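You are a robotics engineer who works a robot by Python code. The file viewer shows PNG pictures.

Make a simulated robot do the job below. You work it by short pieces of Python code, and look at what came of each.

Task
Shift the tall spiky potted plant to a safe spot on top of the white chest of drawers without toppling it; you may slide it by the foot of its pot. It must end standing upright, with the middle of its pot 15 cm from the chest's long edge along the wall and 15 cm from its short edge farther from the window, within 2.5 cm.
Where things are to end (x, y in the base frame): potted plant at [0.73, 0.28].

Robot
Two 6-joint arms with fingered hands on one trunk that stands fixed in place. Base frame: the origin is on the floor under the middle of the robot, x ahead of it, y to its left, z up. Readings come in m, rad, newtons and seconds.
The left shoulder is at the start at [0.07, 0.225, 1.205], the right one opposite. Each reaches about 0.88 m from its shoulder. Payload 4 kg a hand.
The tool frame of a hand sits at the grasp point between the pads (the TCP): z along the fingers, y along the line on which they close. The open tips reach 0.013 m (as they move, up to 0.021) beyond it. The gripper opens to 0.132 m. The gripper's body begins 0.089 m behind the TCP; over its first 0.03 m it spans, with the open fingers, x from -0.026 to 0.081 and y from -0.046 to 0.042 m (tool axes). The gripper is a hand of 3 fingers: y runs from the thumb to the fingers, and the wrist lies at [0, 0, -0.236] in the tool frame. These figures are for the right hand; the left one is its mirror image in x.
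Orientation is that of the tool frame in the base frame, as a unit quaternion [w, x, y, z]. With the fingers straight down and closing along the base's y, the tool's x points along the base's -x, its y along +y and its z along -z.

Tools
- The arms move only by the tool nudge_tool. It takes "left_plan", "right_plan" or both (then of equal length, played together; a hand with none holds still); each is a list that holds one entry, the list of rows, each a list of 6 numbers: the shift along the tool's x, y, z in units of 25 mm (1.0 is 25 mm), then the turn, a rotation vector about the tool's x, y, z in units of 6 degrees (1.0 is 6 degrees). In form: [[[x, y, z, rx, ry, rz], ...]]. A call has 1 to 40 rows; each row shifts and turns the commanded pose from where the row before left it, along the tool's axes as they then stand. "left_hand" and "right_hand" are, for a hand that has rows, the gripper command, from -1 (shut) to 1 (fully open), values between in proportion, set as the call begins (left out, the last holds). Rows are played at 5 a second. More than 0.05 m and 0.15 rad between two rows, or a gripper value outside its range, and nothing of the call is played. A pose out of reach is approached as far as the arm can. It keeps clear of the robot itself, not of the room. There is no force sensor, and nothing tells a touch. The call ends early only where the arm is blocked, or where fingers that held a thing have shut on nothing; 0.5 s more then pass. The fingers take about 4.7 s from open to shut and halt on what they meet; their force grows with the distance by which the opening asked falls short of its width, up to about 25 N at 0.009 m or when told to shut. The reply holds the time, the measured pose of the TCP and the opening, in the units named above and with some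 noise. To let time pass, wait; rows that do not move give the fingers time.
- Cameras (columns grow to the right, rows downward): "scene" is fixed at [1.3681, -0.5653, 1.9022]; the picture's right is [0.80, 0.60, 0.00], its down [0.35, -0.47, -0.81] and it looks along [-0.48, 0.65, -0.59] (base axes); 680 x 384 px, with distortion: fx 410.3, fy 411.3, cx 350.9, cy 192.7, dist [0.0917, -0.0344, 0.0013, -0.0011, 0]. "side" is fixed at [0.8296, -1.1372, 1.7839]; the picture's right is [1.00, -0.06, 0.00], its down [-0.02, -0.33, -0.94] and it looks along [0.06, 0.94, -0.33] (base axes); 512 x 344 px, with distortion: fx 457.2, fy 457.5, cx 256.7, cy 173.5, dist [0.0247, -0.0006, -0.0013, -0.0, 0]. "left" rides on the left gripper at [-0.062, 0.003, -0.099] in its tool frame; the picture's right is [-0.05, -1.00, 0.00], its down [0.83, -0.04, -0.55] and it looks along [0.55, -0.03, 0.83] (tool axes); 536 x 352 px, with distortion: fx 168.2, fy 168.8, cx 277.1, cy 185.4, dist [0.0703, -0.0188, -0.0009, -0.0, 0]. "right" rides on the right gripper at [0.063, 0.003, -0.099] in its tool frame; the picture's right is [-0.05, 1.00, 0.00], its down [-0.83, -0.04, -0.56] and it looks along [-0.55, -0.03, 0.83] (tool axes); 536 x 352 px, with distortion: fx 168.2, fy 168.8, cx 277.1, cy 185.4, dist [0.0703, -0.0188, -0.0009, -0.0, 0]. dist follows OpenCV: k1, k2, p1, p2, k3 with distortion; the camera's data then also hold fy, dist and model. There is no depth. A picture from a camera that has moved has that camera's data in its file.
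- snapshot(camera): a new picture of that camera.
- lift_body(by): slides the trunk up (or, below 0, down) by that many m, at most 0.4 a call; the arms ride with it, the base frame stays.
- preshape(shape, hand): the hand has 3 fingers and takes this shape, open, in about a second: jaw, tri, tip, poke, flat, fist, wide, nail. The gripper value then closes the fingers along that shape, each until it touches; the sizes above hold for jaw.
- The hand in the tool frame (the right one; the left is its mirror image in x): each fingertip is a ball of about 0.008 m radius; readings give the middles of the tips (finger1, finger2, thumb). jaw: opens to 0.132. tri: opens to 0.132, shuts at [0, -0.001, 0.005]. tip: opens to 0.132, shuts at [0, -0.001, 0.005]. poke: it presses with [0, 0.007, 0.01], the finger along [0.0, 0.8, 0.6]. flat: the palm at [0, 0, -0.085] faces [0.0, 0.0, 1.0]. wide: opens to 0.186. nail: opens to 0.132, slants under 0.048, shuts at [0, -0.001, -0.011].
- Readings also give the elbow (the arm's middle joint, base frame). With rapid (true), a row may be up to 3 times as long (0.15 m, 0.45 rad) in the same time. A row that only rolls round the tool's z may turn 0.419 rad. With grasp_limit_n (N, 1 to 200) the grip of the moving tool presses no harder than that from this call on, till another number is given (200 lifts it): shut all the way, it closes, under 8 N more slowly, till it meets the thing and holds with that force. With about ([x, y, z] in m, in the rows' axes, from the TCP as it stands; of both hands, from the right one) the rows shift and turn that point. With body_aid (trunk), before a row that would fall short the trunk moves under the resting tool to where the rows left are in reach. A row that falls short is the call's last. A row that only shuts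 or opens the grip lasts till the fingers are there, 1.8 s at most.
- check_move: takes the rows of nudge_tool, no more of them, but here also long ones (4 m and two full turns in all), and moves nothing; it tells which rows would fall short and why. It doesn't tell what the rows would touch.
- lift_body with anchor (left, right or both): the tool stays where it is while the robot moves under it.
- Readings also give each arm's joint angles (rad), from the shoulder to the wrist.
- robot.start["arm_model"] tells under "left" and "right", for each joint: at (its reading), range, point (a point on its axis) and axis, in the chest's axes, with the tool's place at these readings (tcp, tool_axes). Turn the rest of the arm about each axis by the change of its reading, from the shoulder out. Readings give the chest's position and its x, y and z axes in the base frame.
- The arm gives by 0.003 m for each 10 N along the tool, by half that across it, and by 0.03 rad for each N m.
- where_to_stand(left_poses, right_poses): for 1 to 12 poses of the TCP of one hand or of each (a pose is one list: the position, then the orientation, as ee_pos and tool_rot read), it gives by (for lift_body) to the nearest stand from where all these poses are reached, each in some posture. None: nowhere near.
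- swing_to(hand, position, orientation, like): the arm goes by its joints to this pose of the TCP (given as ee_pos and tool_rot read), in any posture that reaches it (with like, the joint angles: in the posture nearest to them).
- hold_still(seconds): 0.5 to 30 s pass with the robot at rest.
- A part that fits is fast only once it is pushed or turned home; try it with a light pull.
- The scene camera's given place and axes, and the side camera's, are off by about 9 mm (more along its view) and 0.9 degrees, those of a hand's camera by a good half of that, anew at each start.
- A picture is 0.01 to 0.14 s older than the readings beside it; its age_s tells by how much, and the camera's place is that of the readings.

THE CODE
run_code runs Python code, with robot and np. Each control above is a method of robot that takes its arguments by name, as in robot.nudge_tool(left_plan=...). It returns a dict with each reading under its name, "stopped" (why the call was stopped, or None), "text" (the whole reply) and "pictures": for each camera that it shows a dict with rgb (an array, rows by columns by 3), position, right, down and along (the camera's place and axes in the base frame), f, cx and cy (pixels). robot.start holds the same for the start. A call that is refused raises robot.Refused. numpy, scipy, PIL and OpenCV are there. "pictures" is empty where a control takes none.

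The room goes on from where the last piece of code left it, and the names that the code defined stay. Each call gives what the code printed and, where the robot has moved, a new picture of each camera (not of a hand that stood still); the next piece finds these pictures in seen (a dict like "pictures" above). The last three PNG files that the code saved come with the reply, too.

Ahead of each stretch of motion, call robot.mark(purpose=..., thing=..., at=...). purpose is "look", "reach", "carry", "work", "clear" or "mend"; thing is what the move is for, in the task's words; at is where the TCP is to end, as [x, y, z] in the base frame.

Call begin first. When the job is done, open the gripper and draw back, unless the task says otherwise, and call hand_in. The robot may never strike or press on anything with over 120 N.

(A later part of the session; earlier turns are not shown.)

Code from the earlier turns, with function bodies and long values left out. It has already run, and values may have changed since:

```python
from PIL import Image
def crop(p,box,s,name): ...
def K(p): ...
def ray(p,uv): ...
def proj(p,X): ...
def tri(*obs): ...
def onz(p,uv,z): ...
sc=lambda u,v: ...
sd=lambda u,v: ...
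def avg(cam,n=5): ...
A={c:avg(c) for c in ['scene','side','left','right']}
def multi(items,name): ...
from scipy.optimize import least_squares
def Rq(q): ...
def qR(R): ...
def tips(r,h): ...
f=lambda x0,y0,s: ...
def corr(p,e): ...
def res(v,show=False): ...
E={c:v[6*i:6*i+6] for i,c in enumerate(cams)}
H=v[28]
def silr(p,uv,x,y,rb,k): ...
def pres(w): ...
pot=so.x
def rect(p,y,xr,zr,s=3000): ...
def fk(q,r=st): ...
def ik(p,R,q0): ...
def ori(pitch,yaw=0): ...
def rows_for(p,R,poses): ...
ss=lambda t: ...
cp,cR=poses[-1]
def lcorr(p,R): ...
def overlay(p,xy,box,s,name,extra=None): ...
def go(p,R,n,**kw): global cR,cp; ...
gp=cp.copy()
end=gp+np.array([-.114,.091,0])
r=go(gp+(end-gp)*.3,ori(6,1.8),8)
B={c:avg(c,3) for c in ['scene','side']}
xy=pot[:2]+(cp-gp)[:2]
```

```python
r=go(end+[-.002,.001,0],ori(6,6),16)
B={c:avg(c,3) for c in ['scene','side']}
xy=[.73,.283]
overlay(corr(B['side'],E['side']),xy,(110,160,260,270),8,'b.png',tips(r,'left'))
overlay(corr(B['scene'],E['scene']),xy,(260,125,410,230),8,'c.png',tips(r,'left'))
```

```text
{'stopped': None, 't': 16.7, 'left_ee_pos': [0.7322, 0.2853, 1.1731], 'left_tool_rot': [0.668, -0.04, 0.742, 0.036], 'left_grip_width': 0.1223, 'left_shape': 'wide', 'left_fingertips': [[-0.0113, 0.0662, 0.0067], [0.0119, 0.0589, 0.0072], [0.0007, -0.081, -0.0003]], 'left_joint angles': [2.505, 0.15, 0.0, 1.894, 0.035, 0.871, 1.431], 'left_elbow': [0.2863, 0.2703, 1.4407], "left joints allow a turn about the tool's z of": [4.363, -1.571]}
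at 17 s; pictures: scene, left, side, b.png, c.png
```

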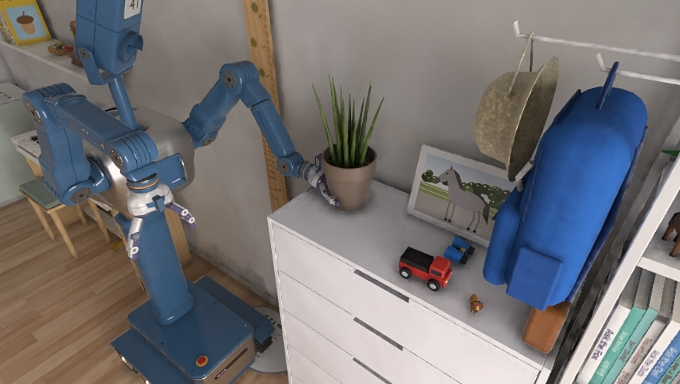

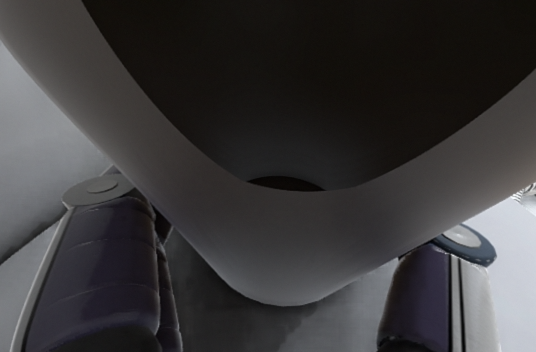

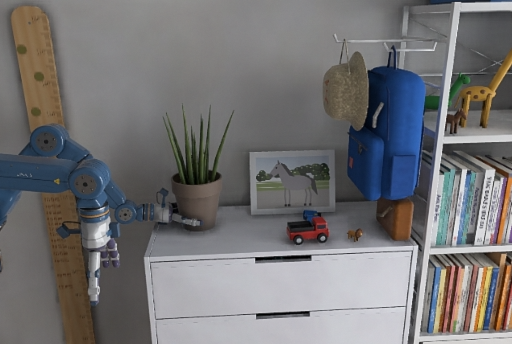

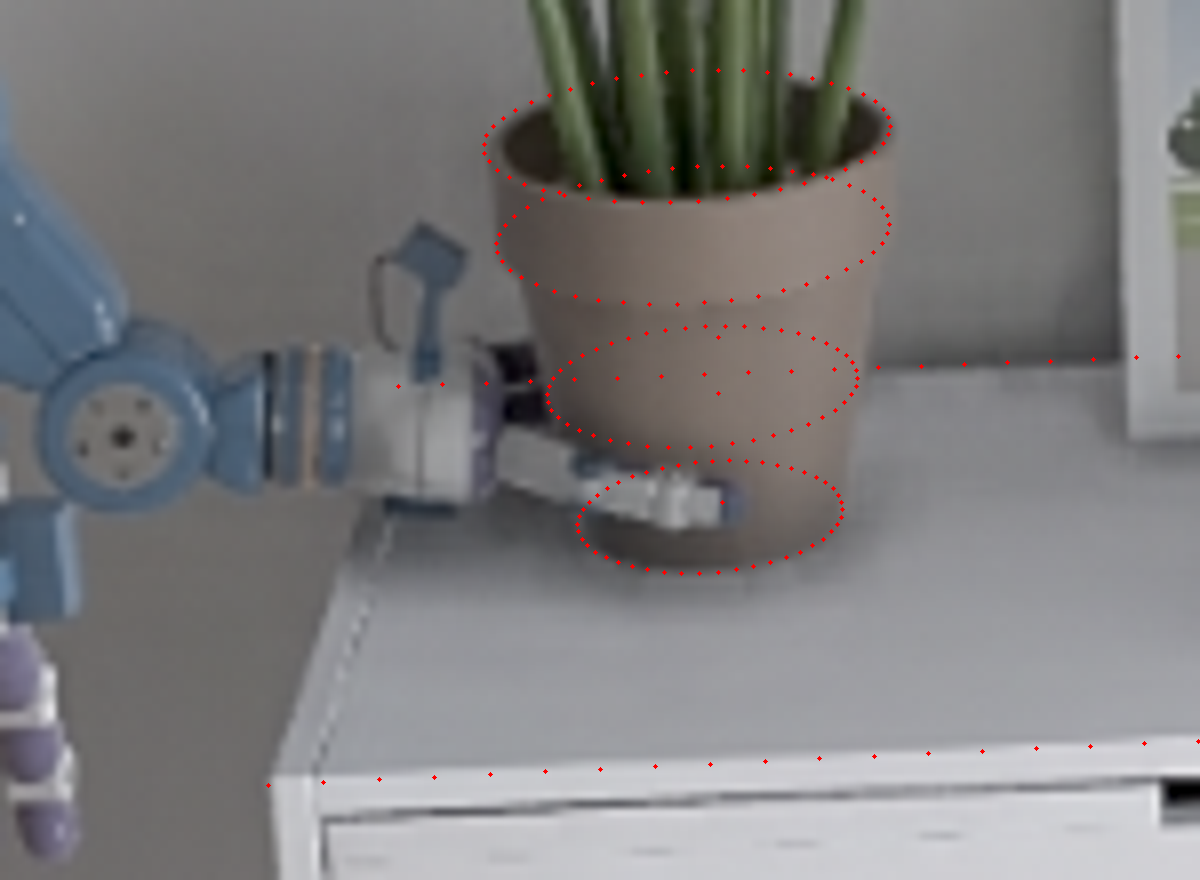

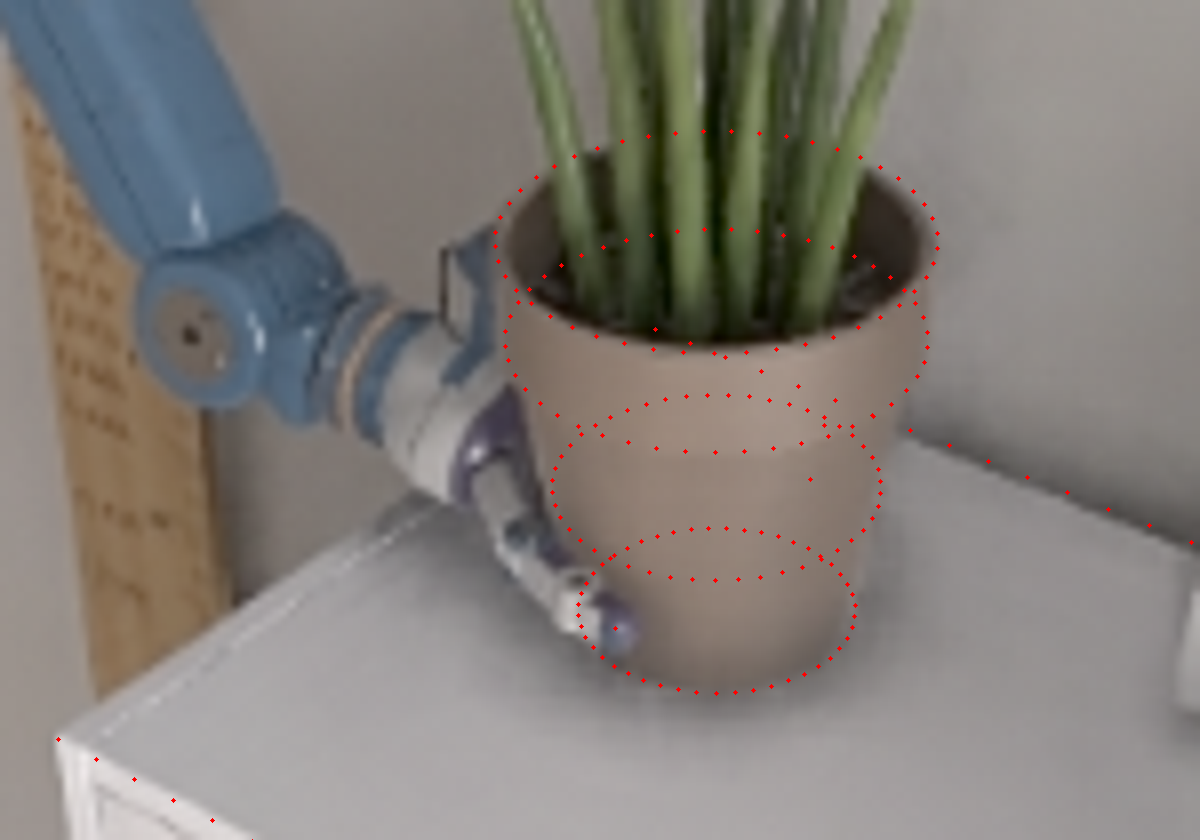

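```python
back=cp-.135*cR[:,2]
q,e=ik(back,cR,r['left_joint angles']);print(back,q,fk(q)[2][3])
ck=robot.check_move(left_plan=[[[0,0,-.135/.025,0,0,0]]])['text'];print(ck)
assert 'every row is in reach' in ck and fk(q)[2][3][1]<.34
robot.mark(purpose='clear',thing='potted plant',at=[round(float(x),3) for x in back])
r=robot.nudge_tool(left_plan=[[[0,0,0,0,0,0]]],left_hand=0.8)
print(r['left_grip_width'],r['left_fingertips'])
if r['left_grip_width']>.15: r=go(back,cR,9)
```

```text
[0.5985 0.273  1.1882] [2.7778 0.2088 0.     2.3737 0.0558 1.0777 1.3535] [0.2107 0.2914 1.4887]
every row is in reach
left fingertips at the last pose, as now bent (base frame): [[0.599, 0.34, 1.2], [0.597, 0.332, 1.176], [0.606, 0.193, 1.188]]
0.1696 [[-0.0111, 0.0913, -0.006], [0.0117, 0.0925, -0.006], [-0.0002, -0.0936, -0.0079]]
{'stopped': None, 't': 22.0, 'left_ee_pos': [0.601, 0.2725, 1.1895], 'left_tool_rot': [0.668, -0.04, 0.742, 0.036], 'left_grip_width': 0.1693, 'left_shape': 'wide', 'left_fingertips': [[-0.0111, 0.0913, -0.006], [0.0117, 0.0925, -0.006], [-0.0002, -0.0936, -0.0079]], 'left_joint angles': [2.777, 0.209, 0.0, 2.368, 0.054, 1.077, 1.354], 'left_elbow': [0.2104, 0.2912, 1.4903], "left joints allow a turn about the tool's z of": [4.363, -1.571]}
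at 22 s; pictures: scene, left, side
```

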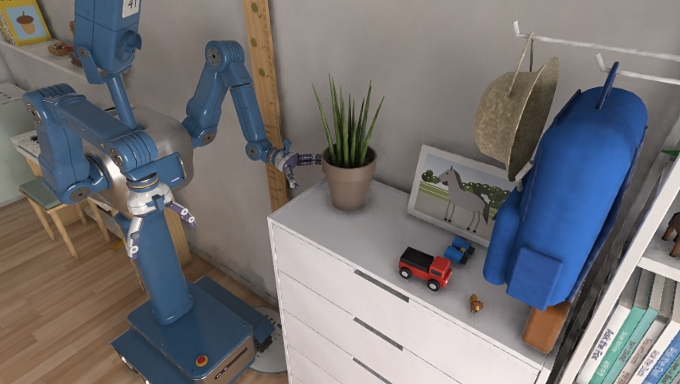

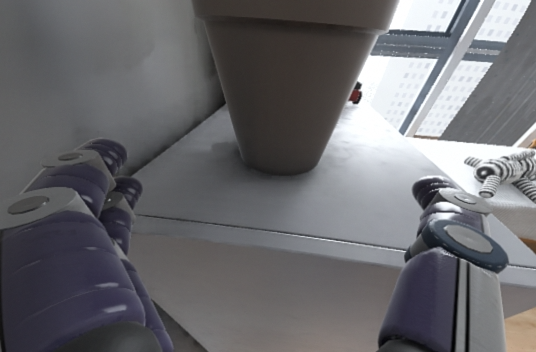

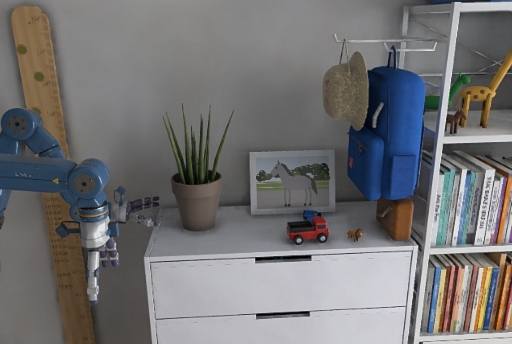

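```python
B={c:avg(c,4) for c in ['scene','side','left']}
Lc=lcorr(B['left'],Rq(r['left_tool_rot']))
edge=[[.5807,y,H] for y in np.arange(.07,.44,.02)]
overlay(Lc,[.73,.283],(60,0,460,280),3,'a.png',edge)
overlay(corr(B['scene'],E['scene']),[.73,.283],(260,125,410,230),8,'b.png',edge)
Image.fromarray(np.clip(3*np.abs(B['scene']['rgb']-A['scene']['rgb']),0,255).astype(np.uint8)).save('c.png')
o=[(208,35),(226,100),(240,150),(374,45),(346,105),(324,152)]
s=least_squares(lambda w:[1000*silr(Lc,uv,w[0],w[1],pot[2],pot[3]) for uv in o],[.73,.283],diff_step=1e-4);print(s.x,s.fun)
print('back edge',onz(Lc,(180,140),H),'short edge',onz(Lc,(270,247),H))
```

```text
[0.7247 0.2825] [ 0.4878  0.1395 -0.6325  0.4455  0.0912 -0.5427]
back edge [0.7354 0.4373 1.1311] short edge [0.5801 0.2768 1.1311]
at 22 s; pictures: a.png, b.png, c.png
```

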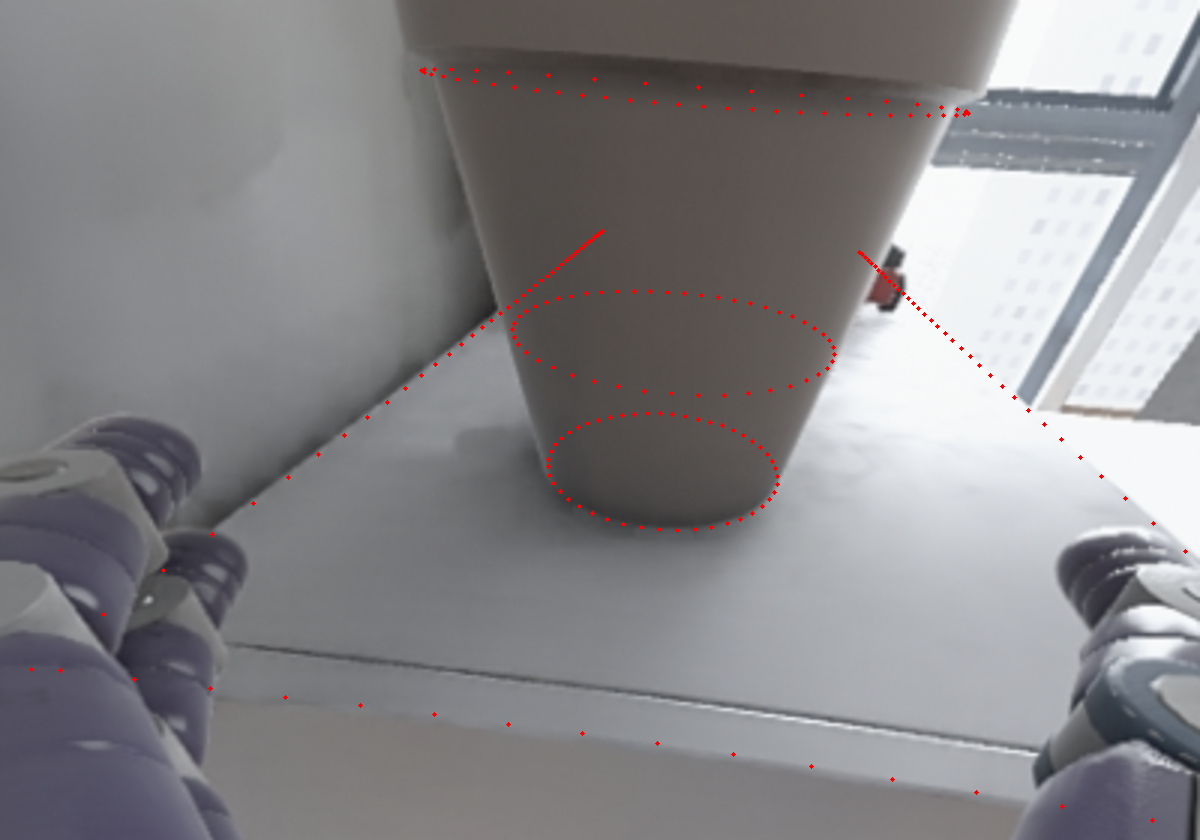

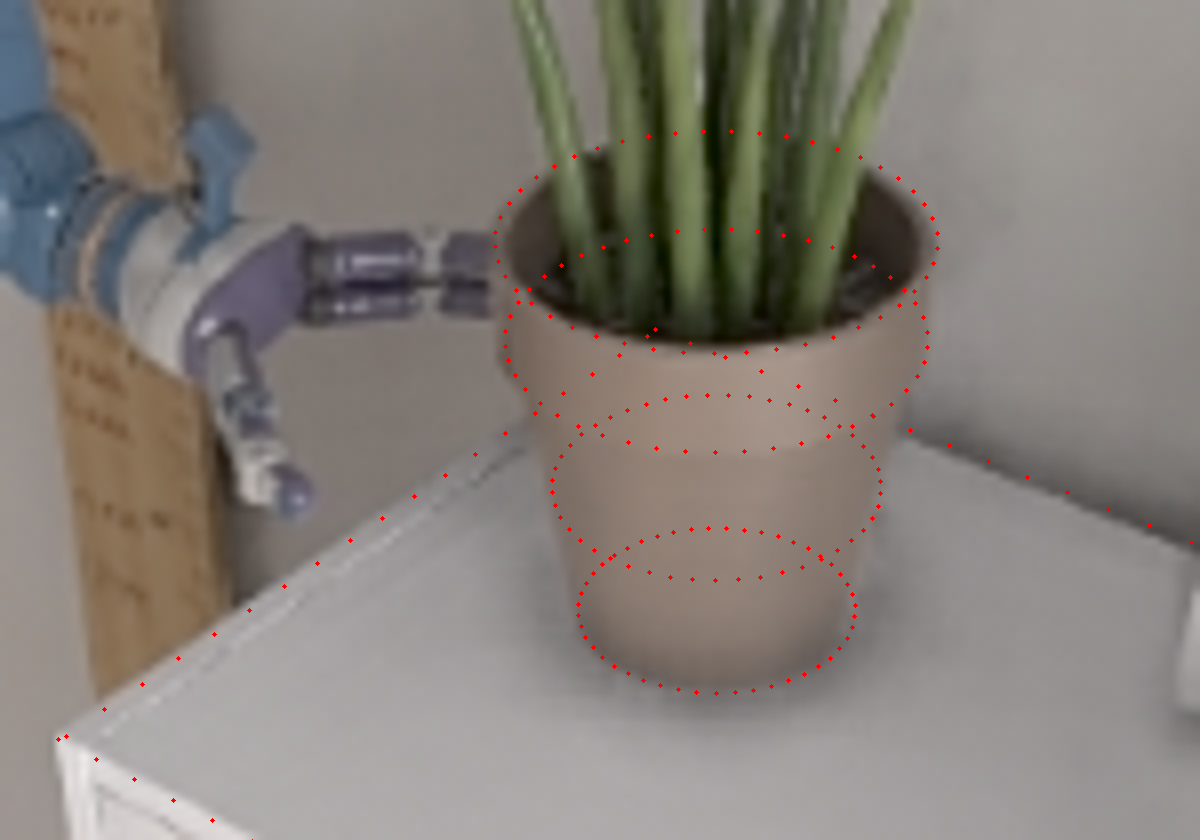

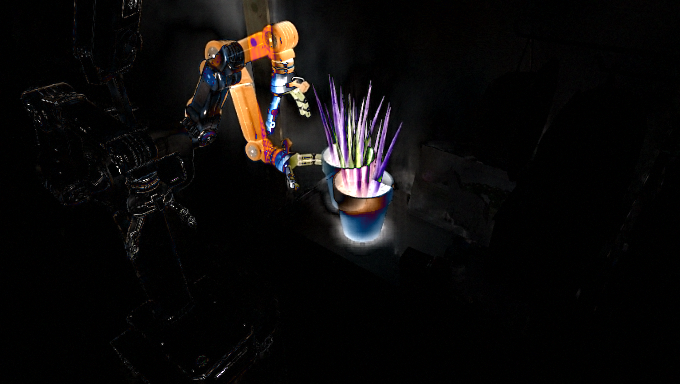

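Request:
hand_in()

```text
Handed in.
```

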